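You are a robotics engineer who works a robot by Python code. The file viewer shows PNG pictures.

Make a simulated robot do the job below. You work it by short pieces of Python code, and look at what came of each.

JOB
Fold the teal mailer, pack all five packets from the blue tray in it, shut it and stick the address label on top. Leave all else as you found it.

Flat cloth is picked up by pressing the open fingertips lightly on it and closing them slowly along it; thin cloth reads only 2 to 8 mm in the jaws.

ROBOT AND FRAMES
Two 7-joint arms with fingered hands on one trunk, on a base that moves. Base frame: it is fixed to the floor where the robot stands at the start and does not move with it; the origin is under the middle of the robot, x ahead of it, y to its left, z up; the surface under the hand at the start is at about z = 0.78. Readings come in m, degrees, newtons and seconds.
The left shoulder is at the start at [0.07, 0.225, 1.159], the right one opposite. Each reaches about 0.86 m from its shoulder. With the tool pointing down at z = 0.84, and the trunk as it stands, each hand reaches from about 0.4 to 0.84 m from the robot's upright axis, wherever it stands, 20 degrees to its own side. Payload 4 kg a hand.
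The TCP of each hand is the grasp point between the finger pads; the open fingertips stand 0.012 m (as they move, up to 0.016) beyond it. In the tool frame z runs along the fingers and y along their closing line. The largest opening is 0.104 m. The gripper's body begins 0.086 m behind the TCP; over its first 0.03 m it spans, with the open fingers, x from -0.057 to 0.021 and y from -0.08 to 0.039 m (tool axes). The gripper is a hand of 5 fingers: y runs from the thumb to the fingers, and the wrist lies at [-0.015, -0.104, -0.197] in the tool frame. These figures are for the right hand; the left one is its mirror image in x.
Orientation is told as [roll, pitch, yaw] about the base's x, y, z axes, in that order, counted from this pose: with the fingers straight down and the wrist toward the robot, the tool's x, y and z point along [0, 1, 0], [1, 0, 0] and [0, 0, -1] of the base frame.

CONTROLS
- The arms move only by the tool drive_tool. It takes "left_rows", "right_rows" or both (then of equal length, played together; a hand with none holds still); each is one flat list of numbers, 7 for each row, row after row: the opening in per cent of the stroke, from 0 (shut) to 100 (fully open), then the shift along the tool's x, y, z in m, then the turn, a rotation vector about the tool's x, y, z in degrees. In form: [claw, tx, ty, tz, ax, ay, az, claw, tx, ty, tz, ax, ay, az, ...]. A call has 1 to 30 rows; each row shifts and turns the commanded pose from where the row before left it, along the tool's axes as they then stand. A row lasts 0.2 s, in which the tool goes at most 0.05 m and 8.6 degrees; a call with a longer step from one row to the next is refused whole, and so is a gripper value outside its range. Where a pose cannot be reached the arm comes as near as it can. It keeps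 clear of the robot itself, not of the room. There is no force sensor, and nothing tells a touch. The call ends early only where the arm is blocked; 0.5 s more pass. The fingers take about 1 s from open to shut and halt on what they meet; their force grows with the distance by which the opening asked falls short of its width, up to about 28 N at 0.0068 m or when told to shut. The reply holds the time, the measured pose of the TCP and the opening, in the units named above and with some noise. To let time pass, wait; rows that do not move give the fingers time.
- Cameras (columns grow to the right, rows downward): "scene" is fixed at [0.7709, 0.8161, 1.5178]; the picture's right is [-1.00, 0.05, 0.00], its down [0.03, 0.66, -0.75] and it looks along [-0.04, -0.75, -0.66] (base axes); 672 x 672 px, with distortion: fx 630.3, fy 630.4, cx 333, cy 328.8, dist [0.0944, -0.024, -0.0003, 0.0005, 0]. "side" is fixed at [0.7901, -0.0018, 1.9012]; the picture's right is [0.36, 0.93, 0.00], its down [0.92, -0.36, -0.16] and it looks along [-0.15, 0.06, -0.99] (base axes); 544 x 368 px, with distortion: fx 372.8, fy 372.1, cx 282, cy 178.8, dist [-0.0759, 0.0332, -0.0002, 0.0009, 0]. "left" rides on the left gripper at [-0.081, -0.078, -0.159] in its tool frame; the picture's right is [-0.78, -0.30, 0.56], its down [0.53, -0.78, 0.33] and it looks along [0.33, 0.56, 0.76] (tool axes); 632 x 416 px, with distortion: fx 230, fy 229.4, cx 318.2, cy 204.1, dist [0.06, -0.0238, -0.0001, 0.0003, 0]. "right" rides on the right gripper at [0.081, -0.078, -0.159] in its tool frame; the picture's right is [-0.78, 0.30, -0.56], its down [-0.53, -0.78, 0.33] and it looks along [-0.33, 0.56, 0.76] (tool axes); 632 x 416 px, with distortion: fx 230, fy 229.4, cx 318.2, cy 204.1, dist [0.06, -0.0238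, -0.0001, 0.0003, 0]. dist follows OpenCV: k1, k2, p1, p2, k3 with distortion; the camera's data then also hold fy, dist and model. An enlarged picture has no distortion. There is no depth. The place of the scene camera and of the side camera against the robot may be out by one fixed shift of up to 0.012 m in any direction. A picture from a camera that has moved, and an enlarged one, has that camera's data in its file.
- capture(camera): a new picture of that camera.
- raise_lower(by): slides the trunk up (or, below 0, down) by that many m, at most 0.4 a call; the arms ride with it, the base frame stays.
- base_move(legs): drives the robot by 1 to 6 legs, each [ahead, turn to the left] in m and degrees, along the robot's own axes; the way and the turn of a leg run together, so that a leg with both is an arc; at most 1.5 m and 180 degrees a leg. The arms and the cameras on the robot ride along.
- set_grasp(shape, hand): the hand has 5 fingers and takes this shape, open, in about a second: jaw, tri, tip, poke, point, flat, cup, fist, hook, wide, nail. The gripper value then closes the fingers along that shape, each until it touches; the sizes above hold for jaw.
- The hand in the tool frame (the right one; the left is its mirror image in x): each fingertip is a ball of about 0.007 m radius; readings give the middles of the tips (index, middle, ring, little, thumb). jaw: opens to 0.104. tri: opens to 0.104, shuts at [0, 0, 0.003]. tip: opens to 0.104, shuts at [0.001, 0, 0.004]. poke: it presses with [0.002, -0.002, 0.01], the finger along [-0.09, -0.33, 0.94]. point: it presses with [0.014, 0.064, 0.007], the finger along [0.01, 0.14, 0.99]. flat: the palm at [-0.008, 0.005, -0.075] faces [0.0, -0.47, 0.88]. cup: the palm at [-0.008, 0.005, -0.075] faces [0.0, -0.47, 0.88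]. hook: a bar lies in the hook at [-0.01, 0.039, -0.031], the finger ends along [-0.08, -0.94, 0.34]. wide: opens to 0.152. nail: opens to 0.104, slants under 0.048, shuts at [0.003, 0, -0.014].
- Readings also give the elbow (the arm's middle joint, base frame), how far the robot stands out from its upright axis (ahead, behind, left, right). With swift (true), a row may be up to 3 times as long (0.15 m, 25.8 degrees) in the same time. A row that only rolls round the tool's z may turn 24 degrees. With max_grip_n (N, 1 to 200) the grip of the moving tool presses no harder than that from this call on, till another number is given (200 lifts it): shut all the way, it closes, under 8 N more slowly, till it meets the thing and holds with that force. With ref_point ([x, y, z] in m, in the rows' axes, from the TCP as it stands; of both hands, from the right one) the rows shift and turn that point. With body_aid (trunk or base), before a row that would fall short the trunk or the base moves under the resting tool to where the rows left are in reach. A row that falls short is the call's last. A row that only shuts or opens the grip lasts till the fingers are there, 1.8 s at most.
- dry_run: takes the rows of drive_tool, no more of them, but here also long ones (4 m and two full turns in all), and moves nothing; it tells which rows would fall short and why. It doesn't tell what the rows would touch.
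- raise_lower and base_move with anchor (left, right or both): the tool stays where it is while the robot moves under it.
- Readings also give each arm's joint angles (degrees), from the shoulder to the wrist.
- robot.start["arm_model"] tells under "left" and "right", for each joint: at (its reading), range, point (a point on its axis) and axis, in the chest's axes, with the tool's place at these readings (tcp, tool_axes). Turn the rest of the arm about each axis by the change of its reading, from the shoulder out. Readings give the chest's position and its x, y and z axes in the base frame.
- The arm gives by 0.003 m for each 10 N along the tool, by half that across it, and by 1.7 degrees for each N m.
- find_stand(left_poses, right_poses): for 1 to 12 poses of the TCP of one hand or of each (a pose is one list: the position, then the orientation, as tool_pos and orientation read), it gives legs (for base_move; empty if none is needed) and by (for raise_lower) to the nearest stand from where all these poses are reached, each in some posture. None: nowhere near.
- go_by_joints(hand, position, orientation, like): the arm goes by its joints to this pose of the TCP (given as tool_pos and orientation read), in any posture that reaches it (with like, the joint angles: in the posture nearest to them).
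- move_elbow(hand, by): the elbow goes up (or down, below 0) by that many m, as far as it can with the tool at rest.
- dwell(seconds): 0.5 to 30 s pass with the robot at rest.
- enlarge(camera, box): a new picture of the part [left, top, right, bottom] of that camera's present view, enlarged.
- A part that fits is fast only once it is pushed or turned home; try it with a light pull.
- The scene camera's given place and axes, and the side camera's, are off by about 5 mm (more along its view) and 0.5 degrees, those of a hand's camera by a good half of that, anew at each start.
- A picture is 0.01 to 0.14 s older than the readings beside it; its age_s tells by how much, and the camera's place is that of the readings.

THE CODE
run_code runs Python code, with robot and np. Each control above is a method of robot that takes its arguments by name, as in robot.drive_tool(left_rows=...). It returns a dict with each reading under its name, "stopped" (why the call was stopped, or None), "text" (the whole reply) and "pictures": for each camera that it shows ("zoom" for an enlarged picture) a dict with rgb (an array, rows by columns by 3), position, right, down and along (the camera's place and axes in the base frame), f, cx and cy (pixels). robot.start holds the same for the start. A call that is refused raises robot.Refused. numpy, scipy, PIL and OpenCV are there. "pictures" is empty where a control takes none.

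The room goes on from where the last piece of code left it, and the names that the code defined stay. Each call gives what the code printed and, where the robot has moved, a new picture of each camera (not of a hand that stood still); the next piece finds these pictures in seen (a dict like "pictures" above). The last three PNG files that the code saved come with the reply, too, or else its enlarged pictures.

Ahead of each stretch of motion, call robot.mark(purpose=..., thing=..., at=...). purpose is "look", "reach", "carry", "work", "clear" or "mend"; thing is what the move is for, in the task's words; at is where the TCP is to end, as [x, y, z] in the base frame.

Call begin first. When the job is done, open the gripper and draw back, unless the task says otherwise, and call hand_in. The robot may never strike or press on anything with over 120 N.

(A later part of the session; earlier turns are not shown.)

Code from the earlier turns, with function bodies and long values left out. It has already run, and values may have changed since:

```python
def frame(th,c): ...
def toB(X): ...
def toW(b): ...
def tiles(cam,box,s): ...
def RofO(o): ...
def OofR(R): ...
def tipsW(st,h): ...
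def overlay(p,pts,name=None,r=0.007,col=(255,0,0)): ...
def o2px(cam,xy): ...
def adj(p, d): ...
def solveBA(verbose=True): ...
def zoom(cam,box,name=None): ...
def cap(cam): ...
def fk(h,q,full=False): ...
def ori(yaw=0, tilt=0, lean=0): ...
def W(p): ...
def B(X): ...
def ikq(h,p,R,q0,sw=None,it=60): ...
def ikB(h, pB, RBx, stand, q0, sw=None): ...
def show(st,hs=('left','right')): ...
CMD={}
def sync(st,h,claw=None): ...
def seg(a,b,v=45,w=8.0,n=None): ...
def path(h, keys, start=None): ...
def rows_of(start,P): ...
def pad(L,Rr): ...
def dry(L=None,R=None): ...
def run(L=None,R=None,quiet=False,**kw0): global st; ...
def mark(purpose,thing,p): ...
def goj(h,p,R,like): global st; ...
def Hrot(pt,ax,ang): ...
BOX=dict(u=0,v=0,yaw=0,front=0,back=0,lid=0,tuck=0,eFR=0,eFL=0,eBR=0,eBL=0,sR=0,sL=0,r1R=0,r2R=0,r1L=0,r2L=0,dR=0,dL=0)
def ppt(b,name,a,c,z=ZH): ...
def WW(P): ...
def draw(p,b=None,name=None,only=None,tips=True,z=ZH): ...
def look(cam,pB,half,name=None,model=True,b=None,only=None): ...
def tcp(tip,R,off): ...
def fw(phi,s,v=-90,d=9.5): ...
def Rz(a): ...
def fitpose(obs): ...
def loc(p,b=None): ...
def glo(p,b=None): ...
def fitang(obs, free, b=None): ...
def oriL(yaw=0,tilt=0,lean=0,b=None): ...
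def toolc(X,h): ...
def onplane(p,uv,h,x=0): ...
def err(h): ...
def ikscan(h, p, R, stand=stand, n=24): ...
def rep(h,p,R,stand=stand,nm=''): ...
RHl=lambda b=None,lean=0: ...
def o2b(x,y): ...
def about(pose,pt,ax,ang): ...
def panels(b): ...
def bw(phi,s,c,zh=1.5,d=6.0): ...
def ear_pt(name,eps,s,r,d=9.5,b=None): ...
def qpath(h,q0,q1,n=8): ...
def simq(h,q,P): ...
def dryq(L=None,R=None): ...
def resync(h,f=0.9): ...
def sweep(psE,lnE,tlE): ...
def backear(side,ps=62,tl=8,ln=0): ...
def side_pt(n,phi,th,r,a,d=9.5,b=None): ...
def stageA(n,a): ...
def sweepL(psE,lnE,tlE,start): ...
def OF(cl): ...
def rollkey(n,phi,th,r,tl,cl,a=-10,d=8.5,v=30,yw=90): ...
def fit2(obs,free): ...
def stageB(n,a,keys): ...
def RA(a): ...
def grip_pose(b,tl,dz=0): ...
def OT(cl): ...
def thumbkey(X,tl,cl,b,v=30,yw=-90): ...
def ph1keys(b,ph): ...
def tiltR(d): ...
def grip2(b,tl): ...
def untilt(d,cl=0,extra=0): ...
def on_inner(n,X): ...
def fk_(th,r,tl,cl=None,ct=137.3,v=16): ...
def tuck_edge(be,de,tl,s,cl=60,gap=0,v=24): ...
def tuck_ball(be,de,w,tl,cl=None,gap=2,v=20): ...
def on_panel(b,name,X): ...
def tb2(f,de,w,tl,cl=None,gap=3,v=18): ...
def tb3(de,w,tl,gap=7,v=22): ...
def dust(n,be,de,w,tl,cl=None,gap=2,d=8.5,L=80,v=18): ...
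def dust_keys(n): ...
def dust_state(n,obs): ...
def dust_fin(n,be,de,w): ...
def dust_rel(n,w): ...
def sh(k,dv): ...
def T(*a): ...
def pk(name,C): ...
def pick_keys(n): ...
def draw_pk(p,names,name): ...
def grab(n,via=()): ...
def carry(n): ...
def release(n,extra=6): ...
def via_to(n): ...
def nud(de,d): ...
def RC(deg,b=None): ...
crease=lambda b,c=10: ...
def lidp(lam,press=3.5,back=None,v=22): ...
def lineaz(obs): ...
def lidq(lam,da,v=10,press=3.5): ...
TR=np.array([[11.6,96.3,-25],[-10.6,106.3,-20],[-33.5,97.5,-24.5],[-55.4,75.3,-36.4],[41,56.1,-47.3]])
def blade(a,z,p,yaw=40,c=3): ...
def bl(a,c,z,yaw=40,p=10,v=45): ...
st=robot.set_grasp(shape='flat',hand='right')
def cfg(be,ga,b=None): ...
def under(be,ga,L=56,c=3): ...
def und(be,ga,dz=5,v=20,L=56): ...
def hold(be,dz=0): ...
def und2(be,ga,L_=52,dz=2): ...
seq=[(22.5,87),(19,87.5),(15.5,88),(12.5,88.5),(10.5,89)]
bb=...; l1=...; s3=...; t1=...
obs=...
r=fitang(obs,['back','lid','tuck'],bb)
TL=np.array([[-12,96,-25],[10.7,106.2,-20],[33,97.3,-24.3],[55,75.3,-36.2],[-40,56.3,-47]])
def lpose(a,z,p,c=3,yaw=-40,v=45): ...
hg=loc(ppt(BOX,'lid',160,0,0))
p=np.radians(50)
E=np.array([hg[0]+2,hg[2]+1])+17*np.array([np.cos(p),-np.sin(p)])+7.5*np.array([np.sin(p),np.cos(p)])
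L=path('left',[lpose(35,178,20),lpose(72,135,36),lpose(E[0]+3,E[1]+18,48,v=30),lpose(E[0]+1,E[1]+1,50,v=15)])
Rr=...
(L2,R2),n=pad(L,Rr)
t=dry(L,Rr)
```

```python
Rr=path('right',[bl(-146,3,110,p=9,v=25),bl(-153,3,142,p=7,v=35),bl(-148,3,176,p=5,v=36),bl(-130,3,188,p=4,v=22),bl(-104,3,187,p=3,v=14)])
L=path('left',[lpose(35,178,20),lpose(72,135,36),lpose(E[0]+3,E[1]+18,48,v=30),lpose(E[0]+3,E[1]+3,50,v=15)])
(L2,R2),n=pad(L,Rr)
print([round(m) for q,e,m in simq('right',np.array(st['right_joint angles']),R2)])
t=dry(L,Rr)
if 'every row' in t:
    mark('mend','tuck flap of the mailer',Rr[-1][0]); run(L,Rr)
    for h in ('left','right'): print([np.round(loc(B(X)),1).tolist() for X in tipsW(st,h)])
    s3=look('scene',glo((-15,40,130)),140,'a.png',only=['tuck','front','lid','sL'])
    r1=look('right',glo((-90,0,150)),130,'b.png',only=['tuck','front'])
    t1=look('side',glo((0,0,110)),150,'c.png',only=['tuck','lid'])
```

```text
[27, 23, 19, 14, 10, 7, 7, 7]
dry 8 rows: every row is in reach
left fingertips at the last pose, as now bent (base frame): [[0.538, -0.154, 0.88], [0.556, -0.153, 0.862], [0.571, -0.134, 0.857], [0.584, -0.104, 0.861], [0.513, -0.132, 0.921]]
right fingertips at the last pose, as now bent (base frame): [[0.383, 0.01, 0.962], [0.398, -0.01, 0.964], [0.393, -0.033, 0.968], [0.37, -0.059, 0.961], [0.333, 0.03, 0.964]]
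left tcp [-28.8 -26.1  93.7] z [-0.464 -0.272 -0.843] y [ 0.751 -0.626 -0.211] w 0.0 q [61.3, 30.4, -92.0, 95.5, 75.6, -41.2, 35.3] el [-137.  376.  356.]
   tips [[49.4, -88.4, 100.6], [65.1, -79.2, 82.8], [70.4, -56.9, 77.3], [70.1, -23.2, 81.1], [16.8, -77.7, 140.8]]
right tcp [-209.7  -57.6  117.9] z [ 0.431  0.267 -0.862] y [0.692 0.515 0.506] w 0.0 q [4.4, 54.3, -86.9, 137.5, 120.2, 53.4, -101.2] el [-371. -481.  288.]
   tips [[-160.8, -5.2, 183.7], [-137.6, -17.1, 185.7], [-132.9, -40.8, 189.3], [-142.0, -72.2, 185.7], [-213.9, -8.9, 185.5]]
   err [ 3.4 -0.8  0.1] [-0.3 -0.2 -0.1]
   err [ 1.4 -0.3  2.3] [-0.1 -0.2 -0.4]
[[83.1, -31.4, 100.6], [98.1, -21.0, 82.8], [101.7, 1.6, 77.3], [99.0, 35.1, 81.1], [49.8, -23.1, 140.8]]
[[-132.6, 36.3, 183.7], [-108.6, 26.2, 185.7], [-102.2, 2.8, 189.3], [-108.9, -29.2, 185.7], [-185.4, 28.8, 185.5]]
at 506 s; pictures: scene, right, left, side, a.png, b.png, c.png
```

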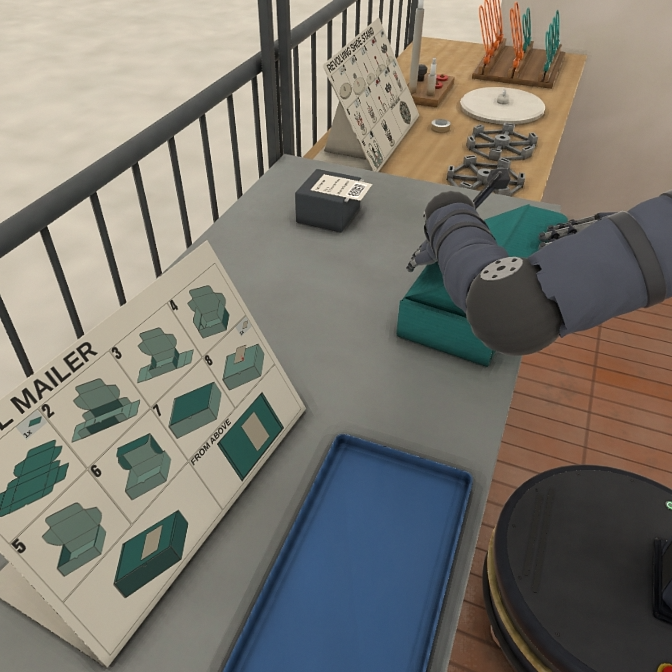

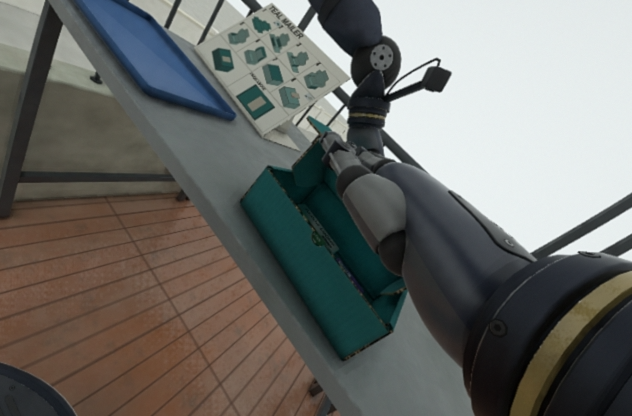

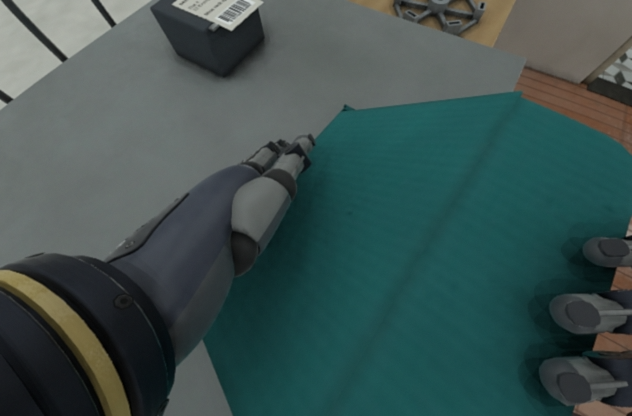

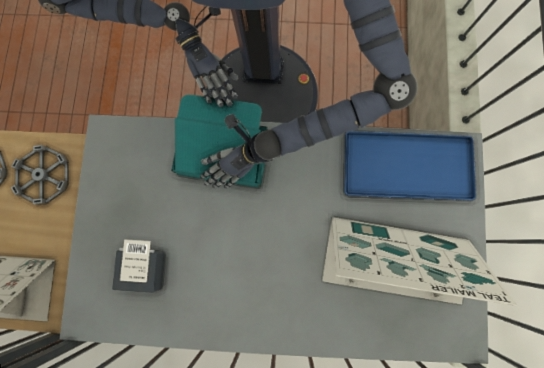

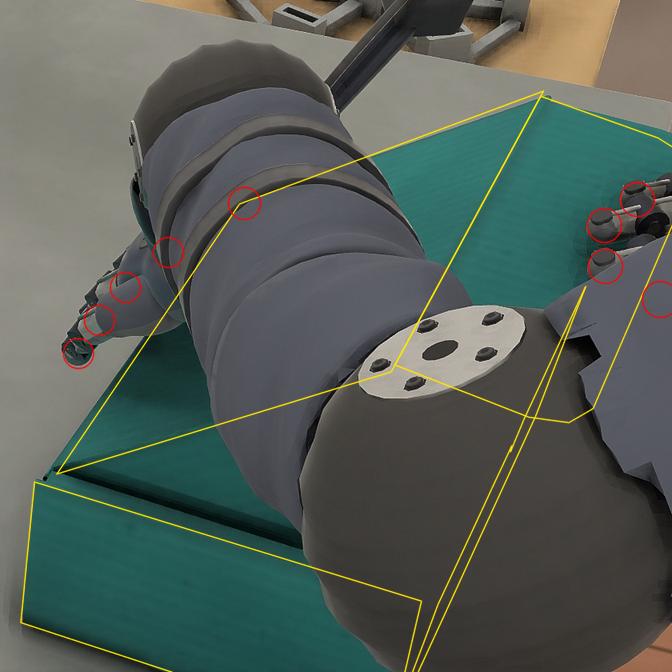

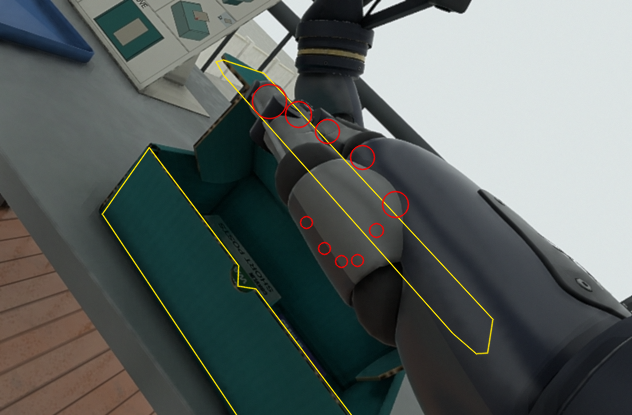

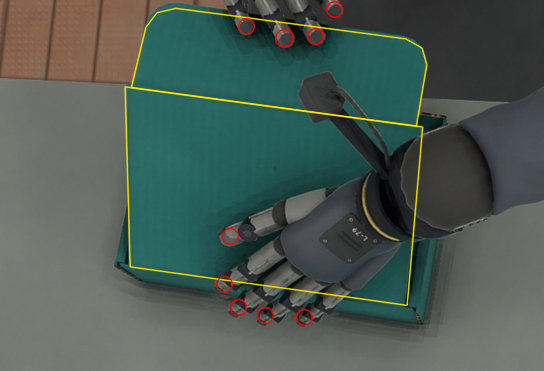

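```python
def outer(be,th,L_,p,off=(0,0),b=None):
    b=dict(BOX if b is None else b); b['lid']=180-b['back']-be; b['tuck']=th
    X=loc(ppt(b,'tuck',319+L_,3,-7.0)); return blade(X[0]+off[0],X[2]+off[1],p)
seq=[(36.8,44,54,3,(-1,1)),(35.3,52,53,2,(-1,1)),(34.3,62,52,0,(-1,0.5)),(33.6,73,51,-2,(-1.5,0)),(33.2,84,50,-4,(-1.5,-0.5)),(33,94,48.5,-6,(-1.5,-1)),(33,102,47.5,-8,(-1.5,-1))]
Rr=[outer(*s) for s in seq]
print([np.round(loc(P[0]+P[1]@TR[2]),1).tolist() for P in [CMD['right']]+Rr])
L=path('left',[lpose(E[0]-1.5,E[1]+0.5,50,v=3)])
print([round(m) for q,e,m in simq('right',np.array(st['right_joint angles']),Rr)])
t=dry(L,Rr)
if 'every row' in t:
    mark('work','tuck flap of the mailer',Rr[-1][0]); run(L,Rr)
    for h in ('left','right'): print([np.round(loc(B(X)),1).tolist() for X in tipsW(st,h)])
    bb=dict(BOX,lid=180-BOX['back']-33,tuck=102)
    l1=look('left',glo((-60,0,130)),120,'a.png',b=bb,only=['tuck','front','lid'])
    r1=look('right',glo((-80,0,120)),130,'b.png',b=bb,only=['tuck','front'])
    t1=look('side',glo((0,0,110)),130,'c.png',b=bb,only=['tuck','lid','front'])
```

```text
[[-104.0, 3.0, 187.0], [-106.6, 3.0, 177.7], [-107.7, 3.0, 165.6], [-106.0, 3.0, 153.3], [-102.4, 3.0, 142.0], [-96.4, 3.0, 133.0], [-89.5, 3.0, 127.1], [-83.5, 3.0, 124.1]]
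[9, 10, 11, 12, 13, 13, 12]
dry 7 rows: every row is in reach
left fingertips at the last pose, as now bent (base frame): [[0.534, -0.152, 0.877], [0.552, -0.151, 0.859], [0.567, -0.132, 0.854], [0.58, -0.102, 0.858], [0.509, -0.13, 0.918]]
right fingertips at the last pose, as now bent (base frame): [[0.4, 0.001, 0.905], [0.415, -0.02, 0.902], [0.411, -0.043, 0.905], [0.389, -0.068, 0.903], [0.351, 0.019, 0.918]]
left tcp [-34.  -25.9  90.3] z [-0.463 -0.273 -0.843] y [ 0.752 -0.624 -0.211] w 0.0 q [60.9, 30.8, -92.2, 96.2, 74.5, -40.9, 36.3] el [-137.  377.  354.]
   tips [[44.2, -88.1, 97.2], [60.3, -79.1, 78.9], [65.2, -56.5, 73.9], [65.6, -23.2, 77.3], [11.6, -77.4, 137.4]]
right tcp [-202.9  -57.5   70.7] z [ 0.26   0.284 -0.923] y [0.774 0.51  0.375] w 0.0 q [10.4, 53.7, -87.1, 132.3, 135.0, 48.2, -98.1] el [-352. -481.  290.]
   tips [[-142.5, -5.6, 128.3], [-118.9, -17.2, 128.2], [-115.3, -40.5, 128.2], [-124.0, -73.5, 124.5], [-194.3, -10.0, 138.8]]
   err [ 2.6 -0.9 -0.8] [-0.3 -0.2  0. ]
   err [0.  0.3 2.4] [ 0.  -0.3 -0.1]
[[77.9, -31.4, 97.2], [93.3, -21.4, 78.9], [96.5, 1.5, 73.9], [94.5, 34.8, 77.3], [44.6, -23.2, 137.4]]
[[-114.4, 37.2, 128.3], [-90.0, 27.4, 128.2], [-84.7, 4.4, 128.2], [-90.9, -29.1, 124.5], [-165.7, 29.1, 138.8]]
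at 508 s; pictures: scene, right, left, side, a.png, b.png, c.png
```

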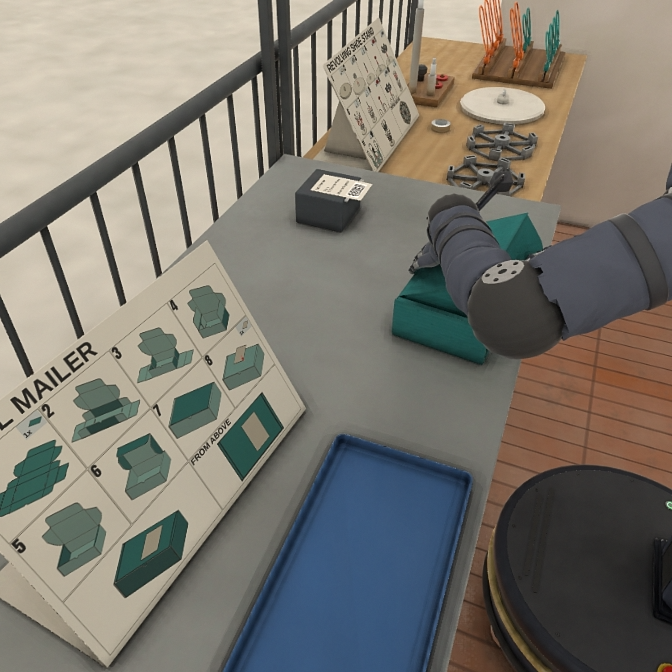

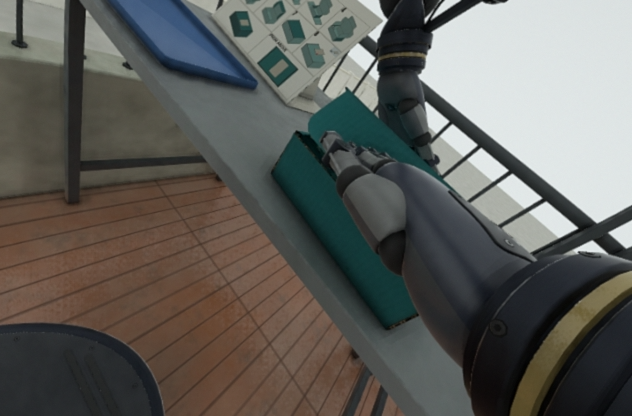

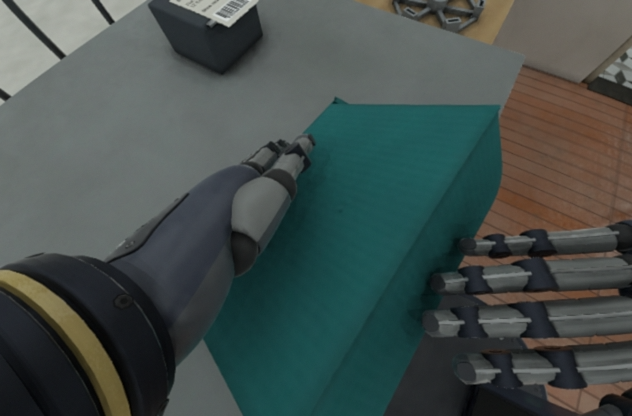

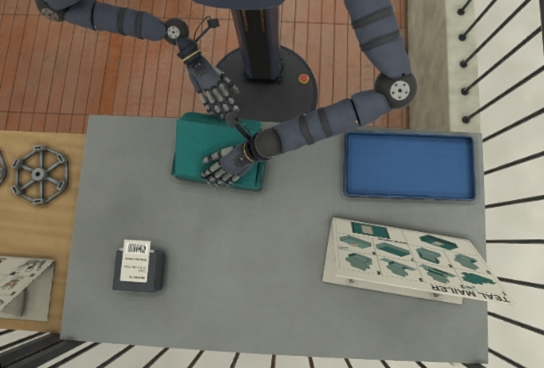

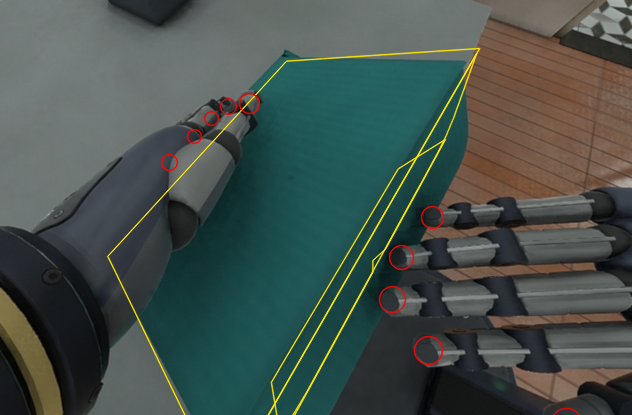

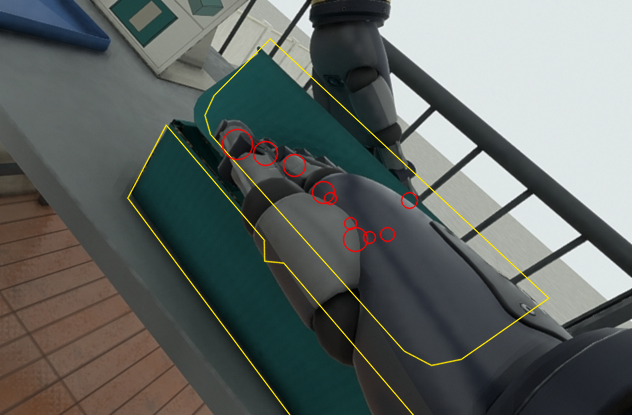

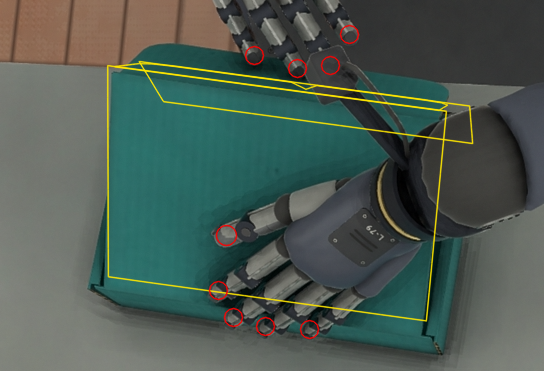

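```python
r1=look('right',glo((-80,100,110)),70,'a.png',model=False)
s3=look('scene',glo((10,125,60)),110,'b.png',model=False)
t1=look('side',glo((0,0,110)),130,'c.png',model=False)
```

```text
at 508 s; pictures: a.png, b.png, c.png
```

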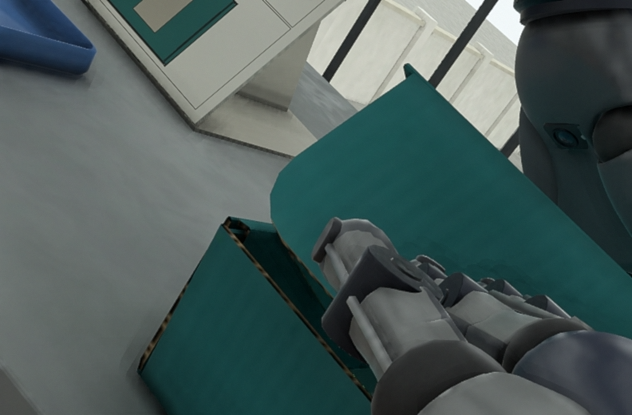

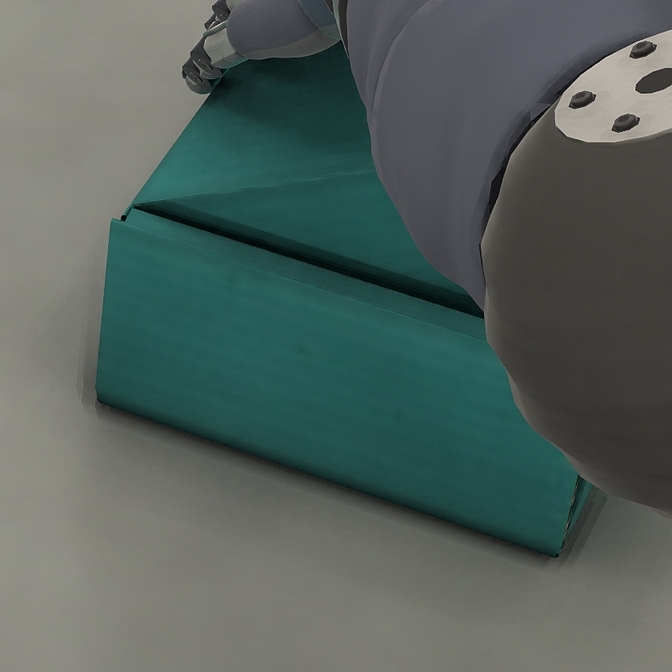

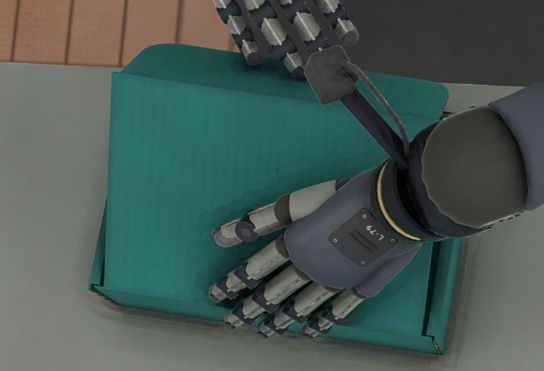

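```python
s4=look('scene',glo((-50,-110,130)),70,'a.png',model=False)
l1=look('left',glo((-20,-110,120)),110,'b.png',model=False)
draw(s3,bb,'c.png',only=['sL','lid','back','front'])
```

```text
at 508 s; pictures: a.png, b.png, c.png
```

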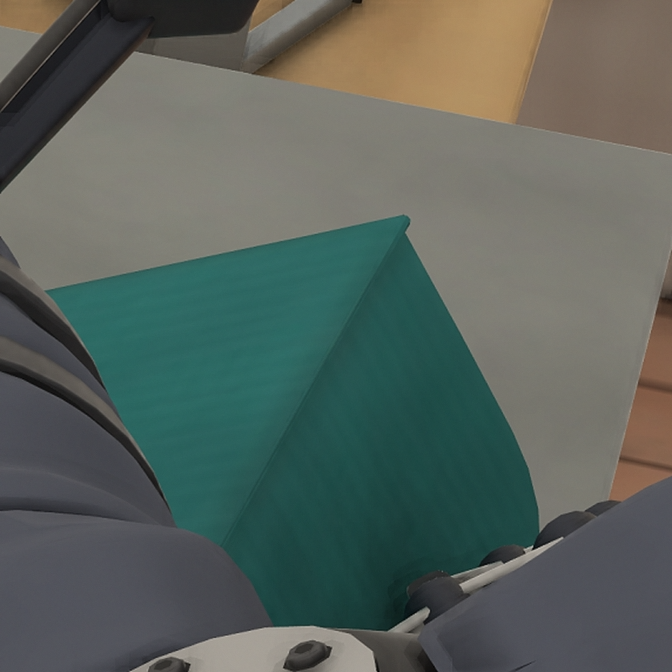

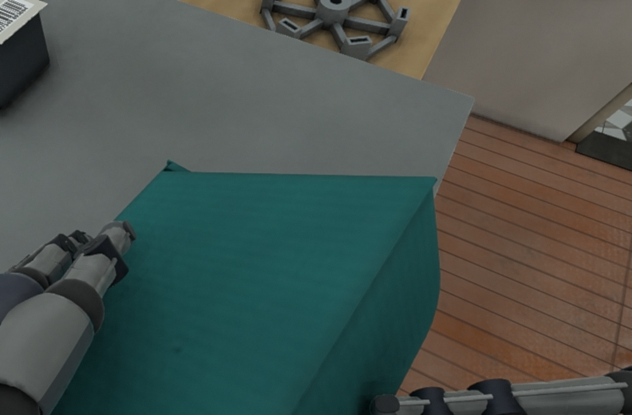

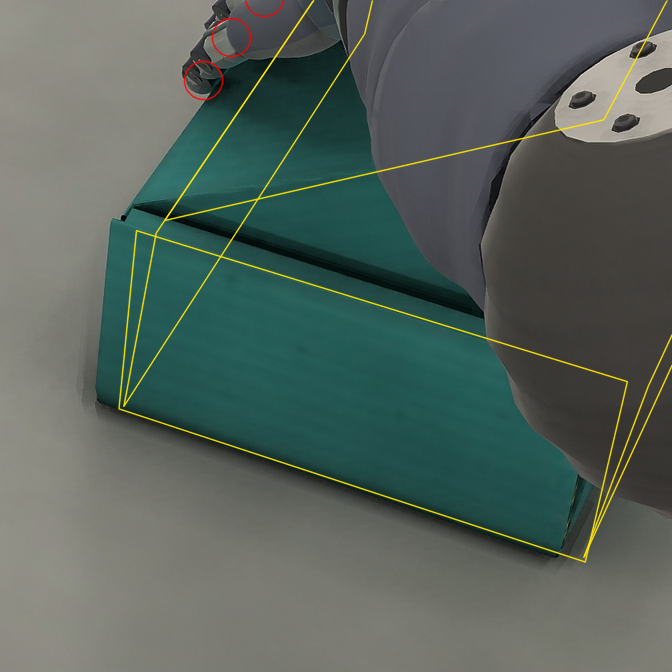

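```python
obs=[(s3,(134,205),'lid',160,118,0),(s4,(407,217),'lid',319,-118,0),(l1,(436,178),'lid',319,-118,0),(l1,(163,171),'lid',160,-118,0),(t1,(111,72),'lid',319,-118,0),(t1,(104,287),'lid',160,-118,0),(t1,(422,333),'lid',160,118,0),(r1,(407,65),'lid',319,118,0),
     (t1,(168,43),'tuck',392,-93,0),(r1,(272,218),'tuck',392,93,0),(r1,(222,224),'front',-159.5,125.5,0),(s3,(98,400),'back',80,127,0),(s3,(558,555),'front',-80,127,0),(r1,(139,372),'front',-80,125.5,0)]
r=fitang(obs,['u','v','yaw','back','lid','tuck','front'],bb); b2=dict(bb,**r)
print('beta',180-b2['back']-b2['lid'],'crease',np.round(loc(crease(b2),b2),1),'tip',np.round(loc(ppt(b2,'tuck',392,0,0),b2),1),'wall',np.round(loc(ppt(b2,'front',-159.5,0,3),b2),1))
print([on_panel(b2,'tuck',B(X)).tolist() for X in tipsW(st,'right')])
draw(r1,b2,'a.png',only=['tuck','front','lid']); draw(s4,b2,'b.png',only=['tuck','front','lid']); draw(t1,b2,'c.png',only=['tuck','front','lid'])
```

```text
{'u': np.float64(-24.1), 'v': np.float64(-51.4), 'yaw': np.float64(-4.7), 'back': np.float64(92.8), 'lid': np.float64(58.2), 'tuck': np.float64(79.1), 'front': np.float64(84.5)} res mm [ 0.7  0.6 -0.5 -1.4 -0.1 -2.2 -1.3 -0.8  0.1  0.2  0.4 -0.3  0.6  0.8  1.4 -1.   8.2 -3.2  1.1  4.4  0.   1.7 -0.8  0.6  0.6  1.1  0.5  4.4]
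beta 29.0071786242924 crease [-61.9  10.  159. ] tip [-109.3    0.   101.9] wall [-87.5  -0.   79.3]
[[379.7, 35.8, 28.0], [364.2, 26.3, 9.1], [360.7, 3.3, 4.9], [367.3, -30.2, 7.1], [404.6, 27.2, 74.0]]
at 508 s; pictures: a.png, b.png, c.png
```

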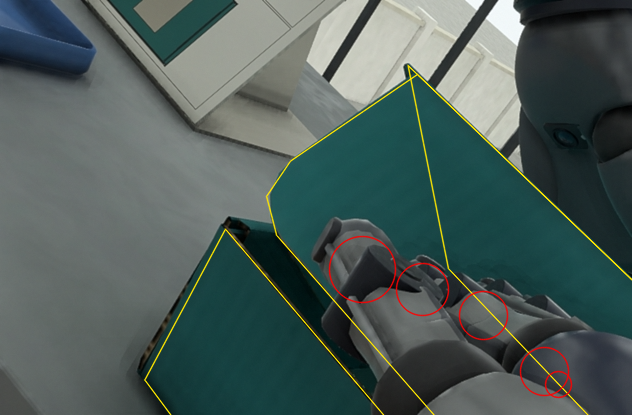

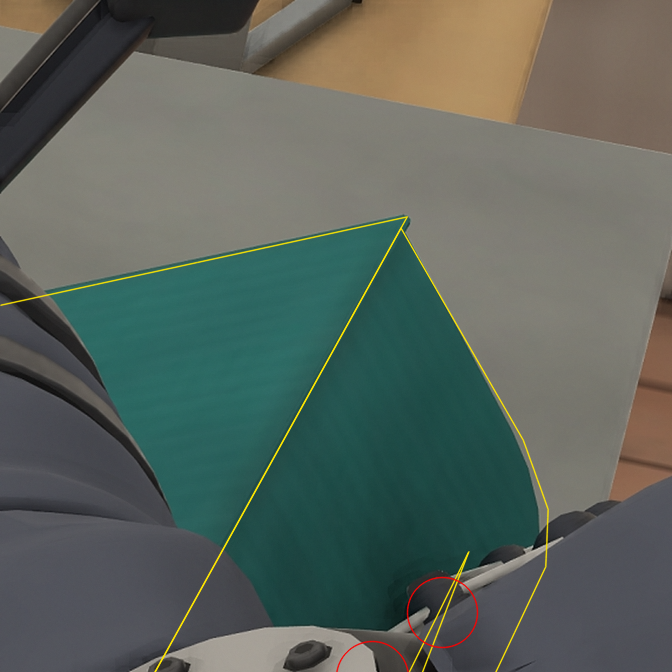

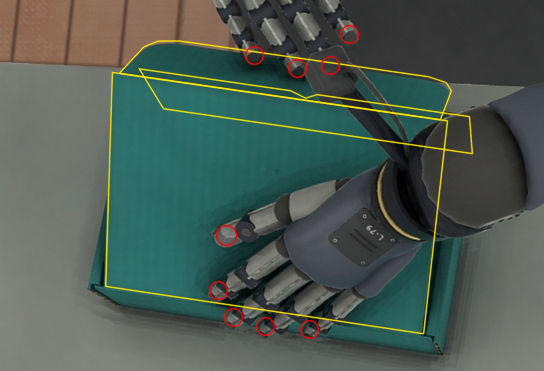

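```python
BOX.update(b2)
def bpos(be,th,L_):
    b=dict(BOX); b['lid']=180-b['back']-be; b['tuck']=th; return ppt(b,'tuck',319+L_,3,-7.0)
pR,RR,_=CMD['right']; X0=bpos(29,83,42)
Rr=[(pR+bpos(*s)-X0,RR,100) for s in [(29.5,90,41),(30,97,40),(30,103,39.5)]]
print([np.round(P[0]-pR,1) for P in Rr])
t=dry(None,Rr)
if 'every row' in t:
    mark('work','tuck flap of the mailer',Rr[-1][0]); run(None,Rr)
    for h in ('left','right'): print([np.round(loc(B(X)),1).tolist() for X in tipsW(st,h)])
    bb=dict(BOX,lid=180-BOX['back']-30,tuck=103)
    r1=look('right',glo((-80,100,110)),70,'a.png',b=bb,only=['tuck','front','lid'])
    s4=look('scene',glo((-60,-90,120)),70,'b.png',b=bb,only=['tuck','front','lid'])
    t1=look('side',glo((0,0,110)),130,'c.png',b=bb,only=['tuck','lid','front'])
```

```text
[array([ 4.6, -0.4, -1.3]), array([ 9.4, -0.8, -2.1]), array([13.2, -1.1, -3.9])]
dry 3 rows: every row is in reach
right fingertips at the last pose, as now bent (base frame): [[0.411, -0.006, 0.902], [0.428, -0.027, 0.904], [0.422, -0.048, 0.903], [0.4, -0.075, 0.899], [0.363, 0.013, 0.914]]
right tcp [-189.4  -58.5   66.4] z [ 0.259  0.285 -0.923] y [0.772 0.513 0.375] w 0.0 q [12.1, 53.5, -86.3, 130.8, 136.7, 46.6, -97.8] el [-346. -477.  292.]
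   tips [[-129.2, -6.4, 124.0], [-105.5, -19.2, 124.1], [-101.6, -41.3, 124.2], [-110.2, -73.9, 121.3], [-181.0, -10.9, 134.5]]
   err [0.3 0.4 2. ] [ 0.  -0.3  0.1]
[[71.1, -31.0, 97.1], [86.6, -19.8, 79.9], [89.4, 2.1, 73.8], [87.0, 35.3, 77.2], [37.7, -23.1, 137.3]]
[[-108.5, 36.1, 124.0], [-83.8, 25.4, 124.1], [-78.0, 3.6, 124.2], [-83.9, -29.5, 121.3], [-159.7, 27.4, 134.5]]
at 509 s; pictures: scene, right, side, a.png, b.png, c.png
```

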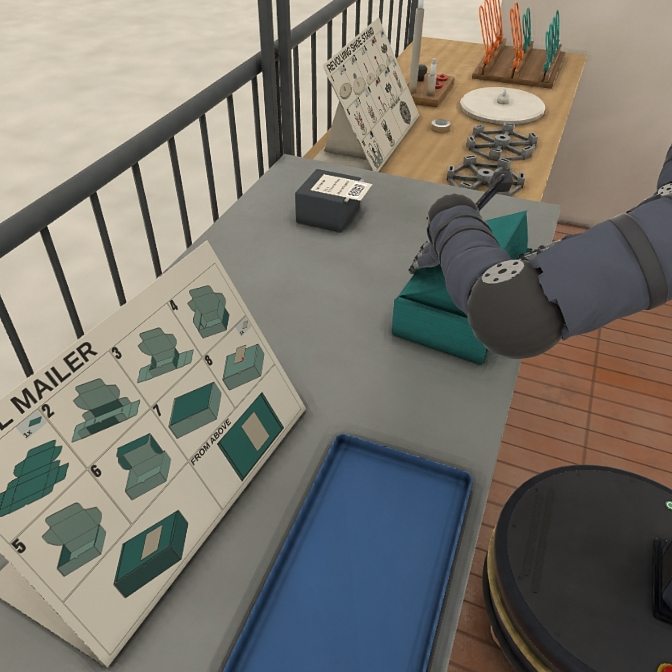

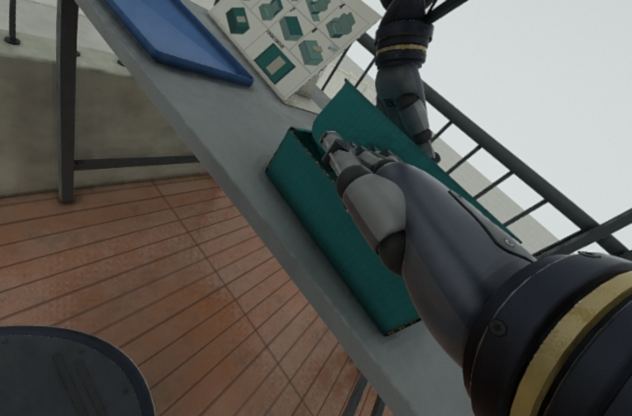

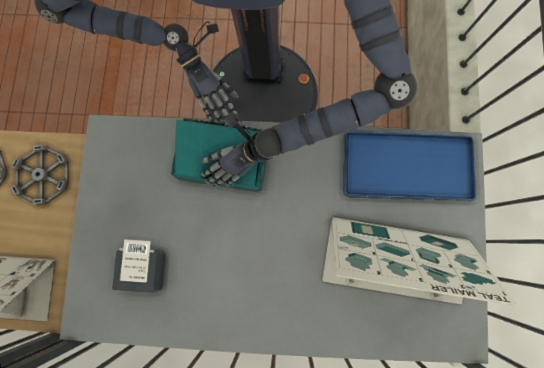

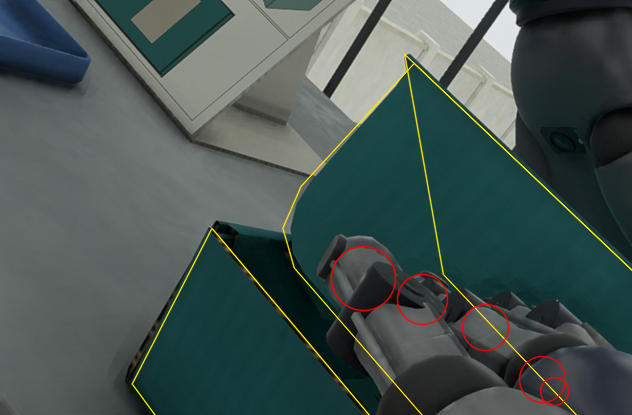

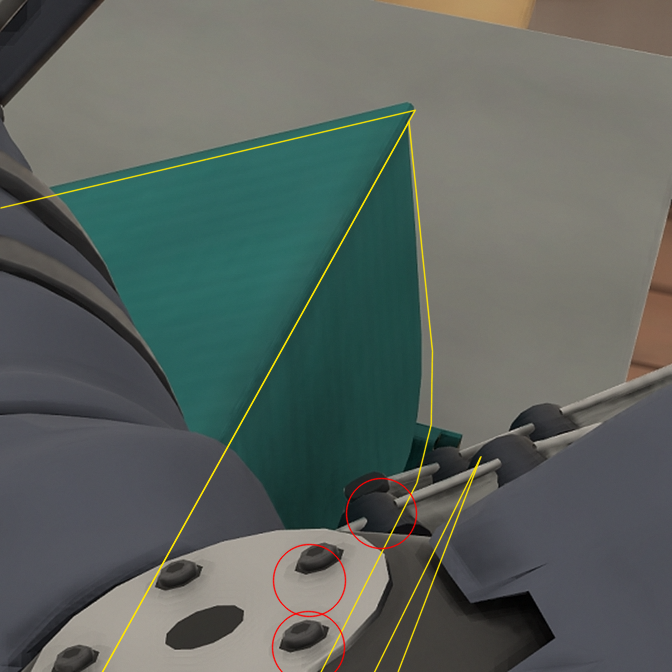

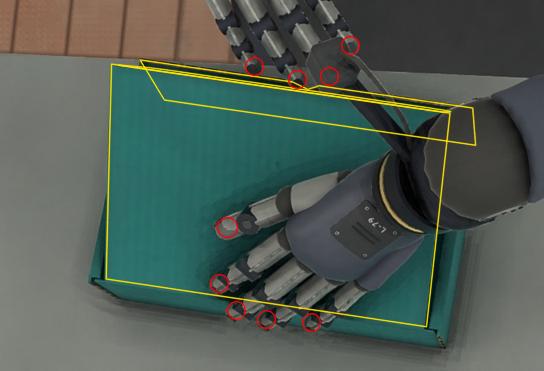

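```python
pR,RR,_=CMD['right']; X0=bpos(30.5,105,39)
Rr=[(pR+bpos(*s)-X0,RR,100) for s in [(28,104.5,39),(25,104,39),(22,103.5,38.7),(19.3,102.5,38.5)]]
print([np.round(P[0]-pR,1) for P in Rr])
t=dry(None,Rr)
if 'every row' in t:
    mark('work','tuck flap of the mailer',Rr[-1][0]); run(None,Rr)
    for h in ('left','right'): print([np.round(loc(B(X)),1).tolist() for X in tipsW(st,h)])
    bb=dict(BOX,lid=180-BOX['back']-19.3,tuck=102.5)
    r1=look('right',glo((-80,100,100)),70,'a.png',model=False)
    l1=look('left',glo((-80,-40,100)),110,'b.png',model=False)
    t1=look('side',glo((0,0,110)),130,'c.png',b=bb,only=['tuck','lid','front'])
```

```text
[array([-2.1,  0.2, -6.7]), array([ -4.3,   0.4, -14.9]), array([ -5.9,   0.5, -22.8]), array([ -7.4,   0.6, -30.1])]
dry 4 rows: every row is in reach
right fingertips at the last pose, as now bent (base frame): [[0.405, -0.002, 0.872], [0.421, -0.023, 0.873], [0.415, -0.046, 0.873], [0.394, -0.072, 0.87], [0.356, 0.016, 0.884]]
right tcp [-197.2  -58.4   35. ] z [ 0.262  0.281 -0.923] y [0.774 0.51  0.375] w 0.0 q [9.4, 51.6, -86.3, 124.9, 130.9, 44.3, -93.2] el [-354. -474.  279.]
   tips [[-136.6, -5.3, 91.8], [-113.2, -19.3, 92.8], [-110.4, -42.3, 85.6], [-118.5, -73.8, 88.1], [-188.7, -10.7, 102.9]]
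   err [-0.1 -0.1  0.6] [-0.1 -0.4 -0.2]
[[71.6, -30.9, 97.6], [87.4, -22.2, 80.2], [89.9, 2.2, 74.4], [87.4, 35.5, 78.2], [38.1, -23.0, 137.8]]
[[-115.9, 36.7, 91.8], [-91.4, 24.6, 92.8], [-86.7, 2.0, 85.6], [-92.2, -30.1, 88.1], [-167.4, 27.0, 102.9]]
at 510 s; pictures: scene, right, side, a.png, b.png, c.png
```

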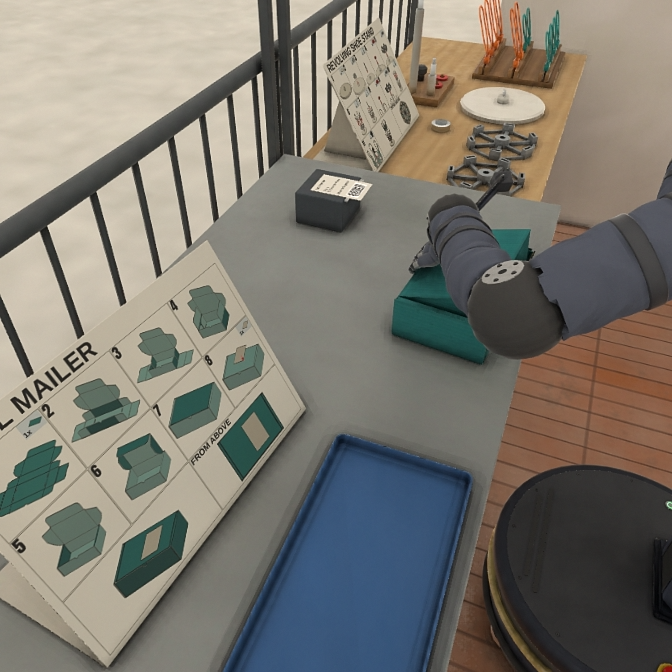

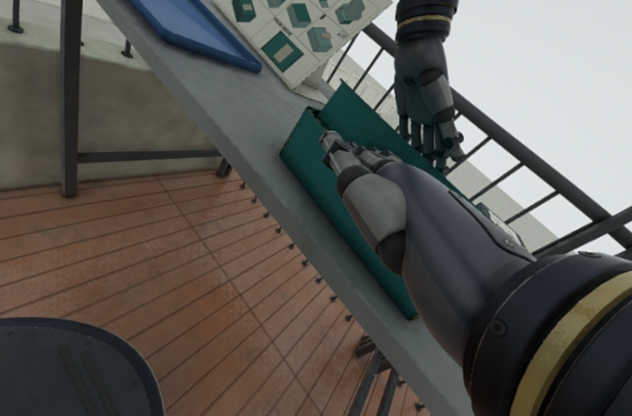

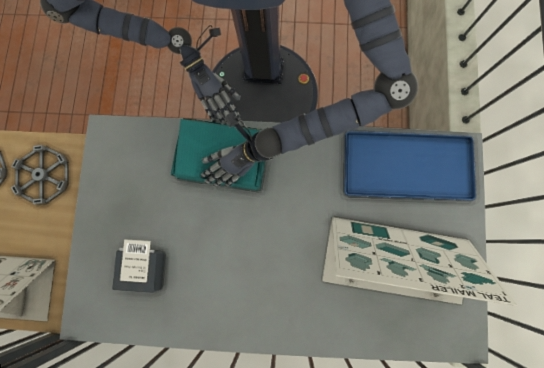

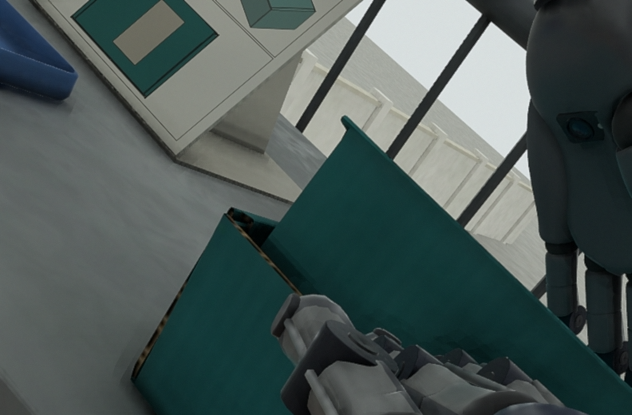

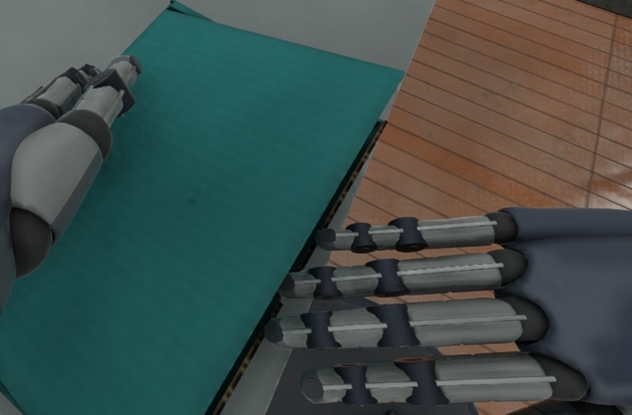

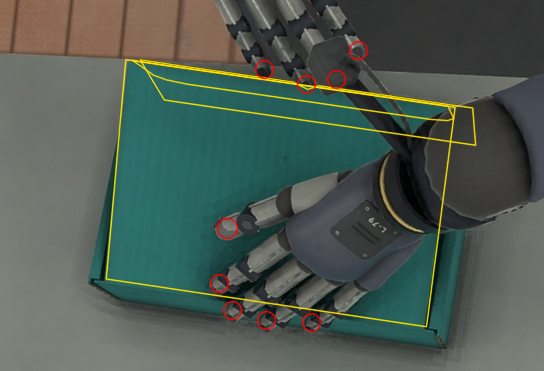

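```python
Rr=path('right',[bl(-96,3,96,p=-8,v=6),bl(-120,-8,100,p=-5,v=22),bl(-135,-70,104,p=2,v=40),bl(-120,-150,112,p=8,v=42),bl(-85,-195,122,yaw=38,p=10,v=35)])
L=[CMD['left']]*2+path('left',[lpose(88,98,45,v=28),lpose(48,130,31,v=32),lpose(0,146,17,v=30),lpose(-24,143,10,v=22)])
(L2,R2),n=pad(L,Rr)
f=lambda P,x: np.round(loc(P[0]+P[1]@np.array(x,float))).astype(int).tolist()
for P,Q in zip(L2,R2): print('L ring',f(P,TL[2]),'th',f(P,TL[4]),'cam',f(P,[-81,-78,-159]),'| R ring',f(Q,TR[2]),'idx',f(Q,TR[0]),'cam',f(Q,[81,-78,-159]))
t=dry(L,Rr)
if 'every row' in t:
    mark('reach','lid of the mailer',L[-1][0]); run(L,Rr)
    for h in ('left','right'): print([np.round(loc(B(X)),1).tolist() for X in tipsW(st,h)])
    s1=look('scene',glo((-30,105,80)),95,'a.png',model=False)
    l1=look('left',glo((-80,0,90)),130,'b.png',model=False)
    t1=look('side',glo((0,0,100)),120,'c.png',b=bb,only=['tuck','lid','front'])
```

```text
L ring [87, 4, 74] th [35, -23, 138] cam [-40, 55, 282] | R ring [-89, 2, 92] idx [-118, 36, 96] cam [-321, -52, 162]
L ring [87, 4, 74] th [35, -23, 138] cam [-40, 55, 282] | R ring [-92, 3, 94] idx [-122, 36, 98] cam [-325, -51, 164]
L ring [88, 3, 98] th [30, -23, 157] cam [-56, 56, 294] | R ring [-96, 3, 96] idx [-126, 37, 100] cam [-329, -49, 166]
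L ring [69, 3, 114] th [4, -23, 166] cam [-98, 56, 291] | R ring [-108, -3, 98] idx [-138, 31, 101] cam [-343, -55, 161]
L ring [48, 3, 130] th [-23, -23, 173] cam [-139, 56, 285] | R ring [-120, -8, 100] idx [-150, 26, 102] cam [-357, -60, 157]
L ring [25, 3, 138] th [-51, -23, 173] cam [-180, 56, 269] | R ring [-127, -39, 102] idx [-157, -5, 103] cam [-367, -91, 145]
L ring [0, 3, 146] th [-79, -23, 171] cam [-219, 56, 251] | R ring [-135, -70, 104] idx [-165, -36, 103] cam [-377, -122, 132]
L ring [-12, 3, 145] th [-92, -23, 165] cam [-237, 56, 236] | R ring [-127, -110, 108] idx [-157, -76, 105] cam [-370, -162, 123]
L ring [-24, 3, 143] th [-105, -23, 158] cam [-254, 56, 221] | R ring [-120, -150, 112] idx [-150, -116, 108] cam [-363, -202, 115]
L ring [-24, 3, 143] th [-105, -23, 158] cam [-254, 56, 221] | R ring [-102, -173, 117] idx [-131, -138, 112] cam [-347, -221, 115]
L ring [-24, 3, 143] th [-105, -23, 158] cam [-254, 56, 221] | R ring [-85, -195, 122] idx [-113, -160, 117] cam [-330, -239, 116]
dry 11 rows: every row is in reach
left fingertips at the last pose, as now bent (base frame): [[0.428, -0.092, 0.928], [0.452, -0.096, 0.925], [0.47, -0.078, 0.922], [0.482, -0.047, 0.924], [0.387, -0.06, 0.938]]
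right fingertips at the last pose, as now bent (base frame): [[0.31, -0.173, 0.895], [0.323, -0.194, 0.902], [0.317, -0.217, 0.897], [0.294, -0.241, 0.898], [0.261, -0.151, 0.889]]
left tcp [-132.3  -17.    89.1] z [ 0.168 -0.316 -0.934] y [ 0.699 -0.63   0.339] w 0.0 q [30.2, 41.3, -87.7, 126.2, -13.7, -45.4, 65.6] el [-262.  425.  271.]
   tips [[-77.7, -78.3, 146.5], [-56.2, -69.6, 137.3], [-46.0, -47.8, 140.6], [-47.4, -14.3, 142.4], [-128.2, -65.9, 156.5]]
right tcp [-193.7 -253.7   42.6] z [ 0.543  0.243 -0.804] y [0.648 0.488 0.585] w 0.0 q [0.7, 75.9, -85.2, 113.8, 77.7, 53.4, -43.8] el [-388. -543.  400.]
   tips [[-150.2, -203.3, 113.2], [-129.5, -216.5, 122.6], [-125.9, -240.3, 122.3], [-135.7, -270.8, 117.4], [-203.9, -204.4, 109.2]]
   err [ 2.1 -0.4 -1.4] [ 0.1  0.4 -0.1]
   err [-1.  -1.   0.8] [ 0.1 -0.1 -0.3]
[[-51.2, -31.3, 146.5], [-30.5, -20.8, 137.3], [-22.1, 1.7, 140.6], [-26.3, 35.0, 142.4], [-102.5, -23.1, 156.5]]
[[-113.1, -161.8, 113.2], [-91.4, -173.2, 122.6], [-85.8, -196.7, 122.3], [-93.1, -227.8, 117.4], [-166.6, -167.3, 109.2]]
at 513 s; pictures: scene, right, left, side, a.png, b.png, c.png
```

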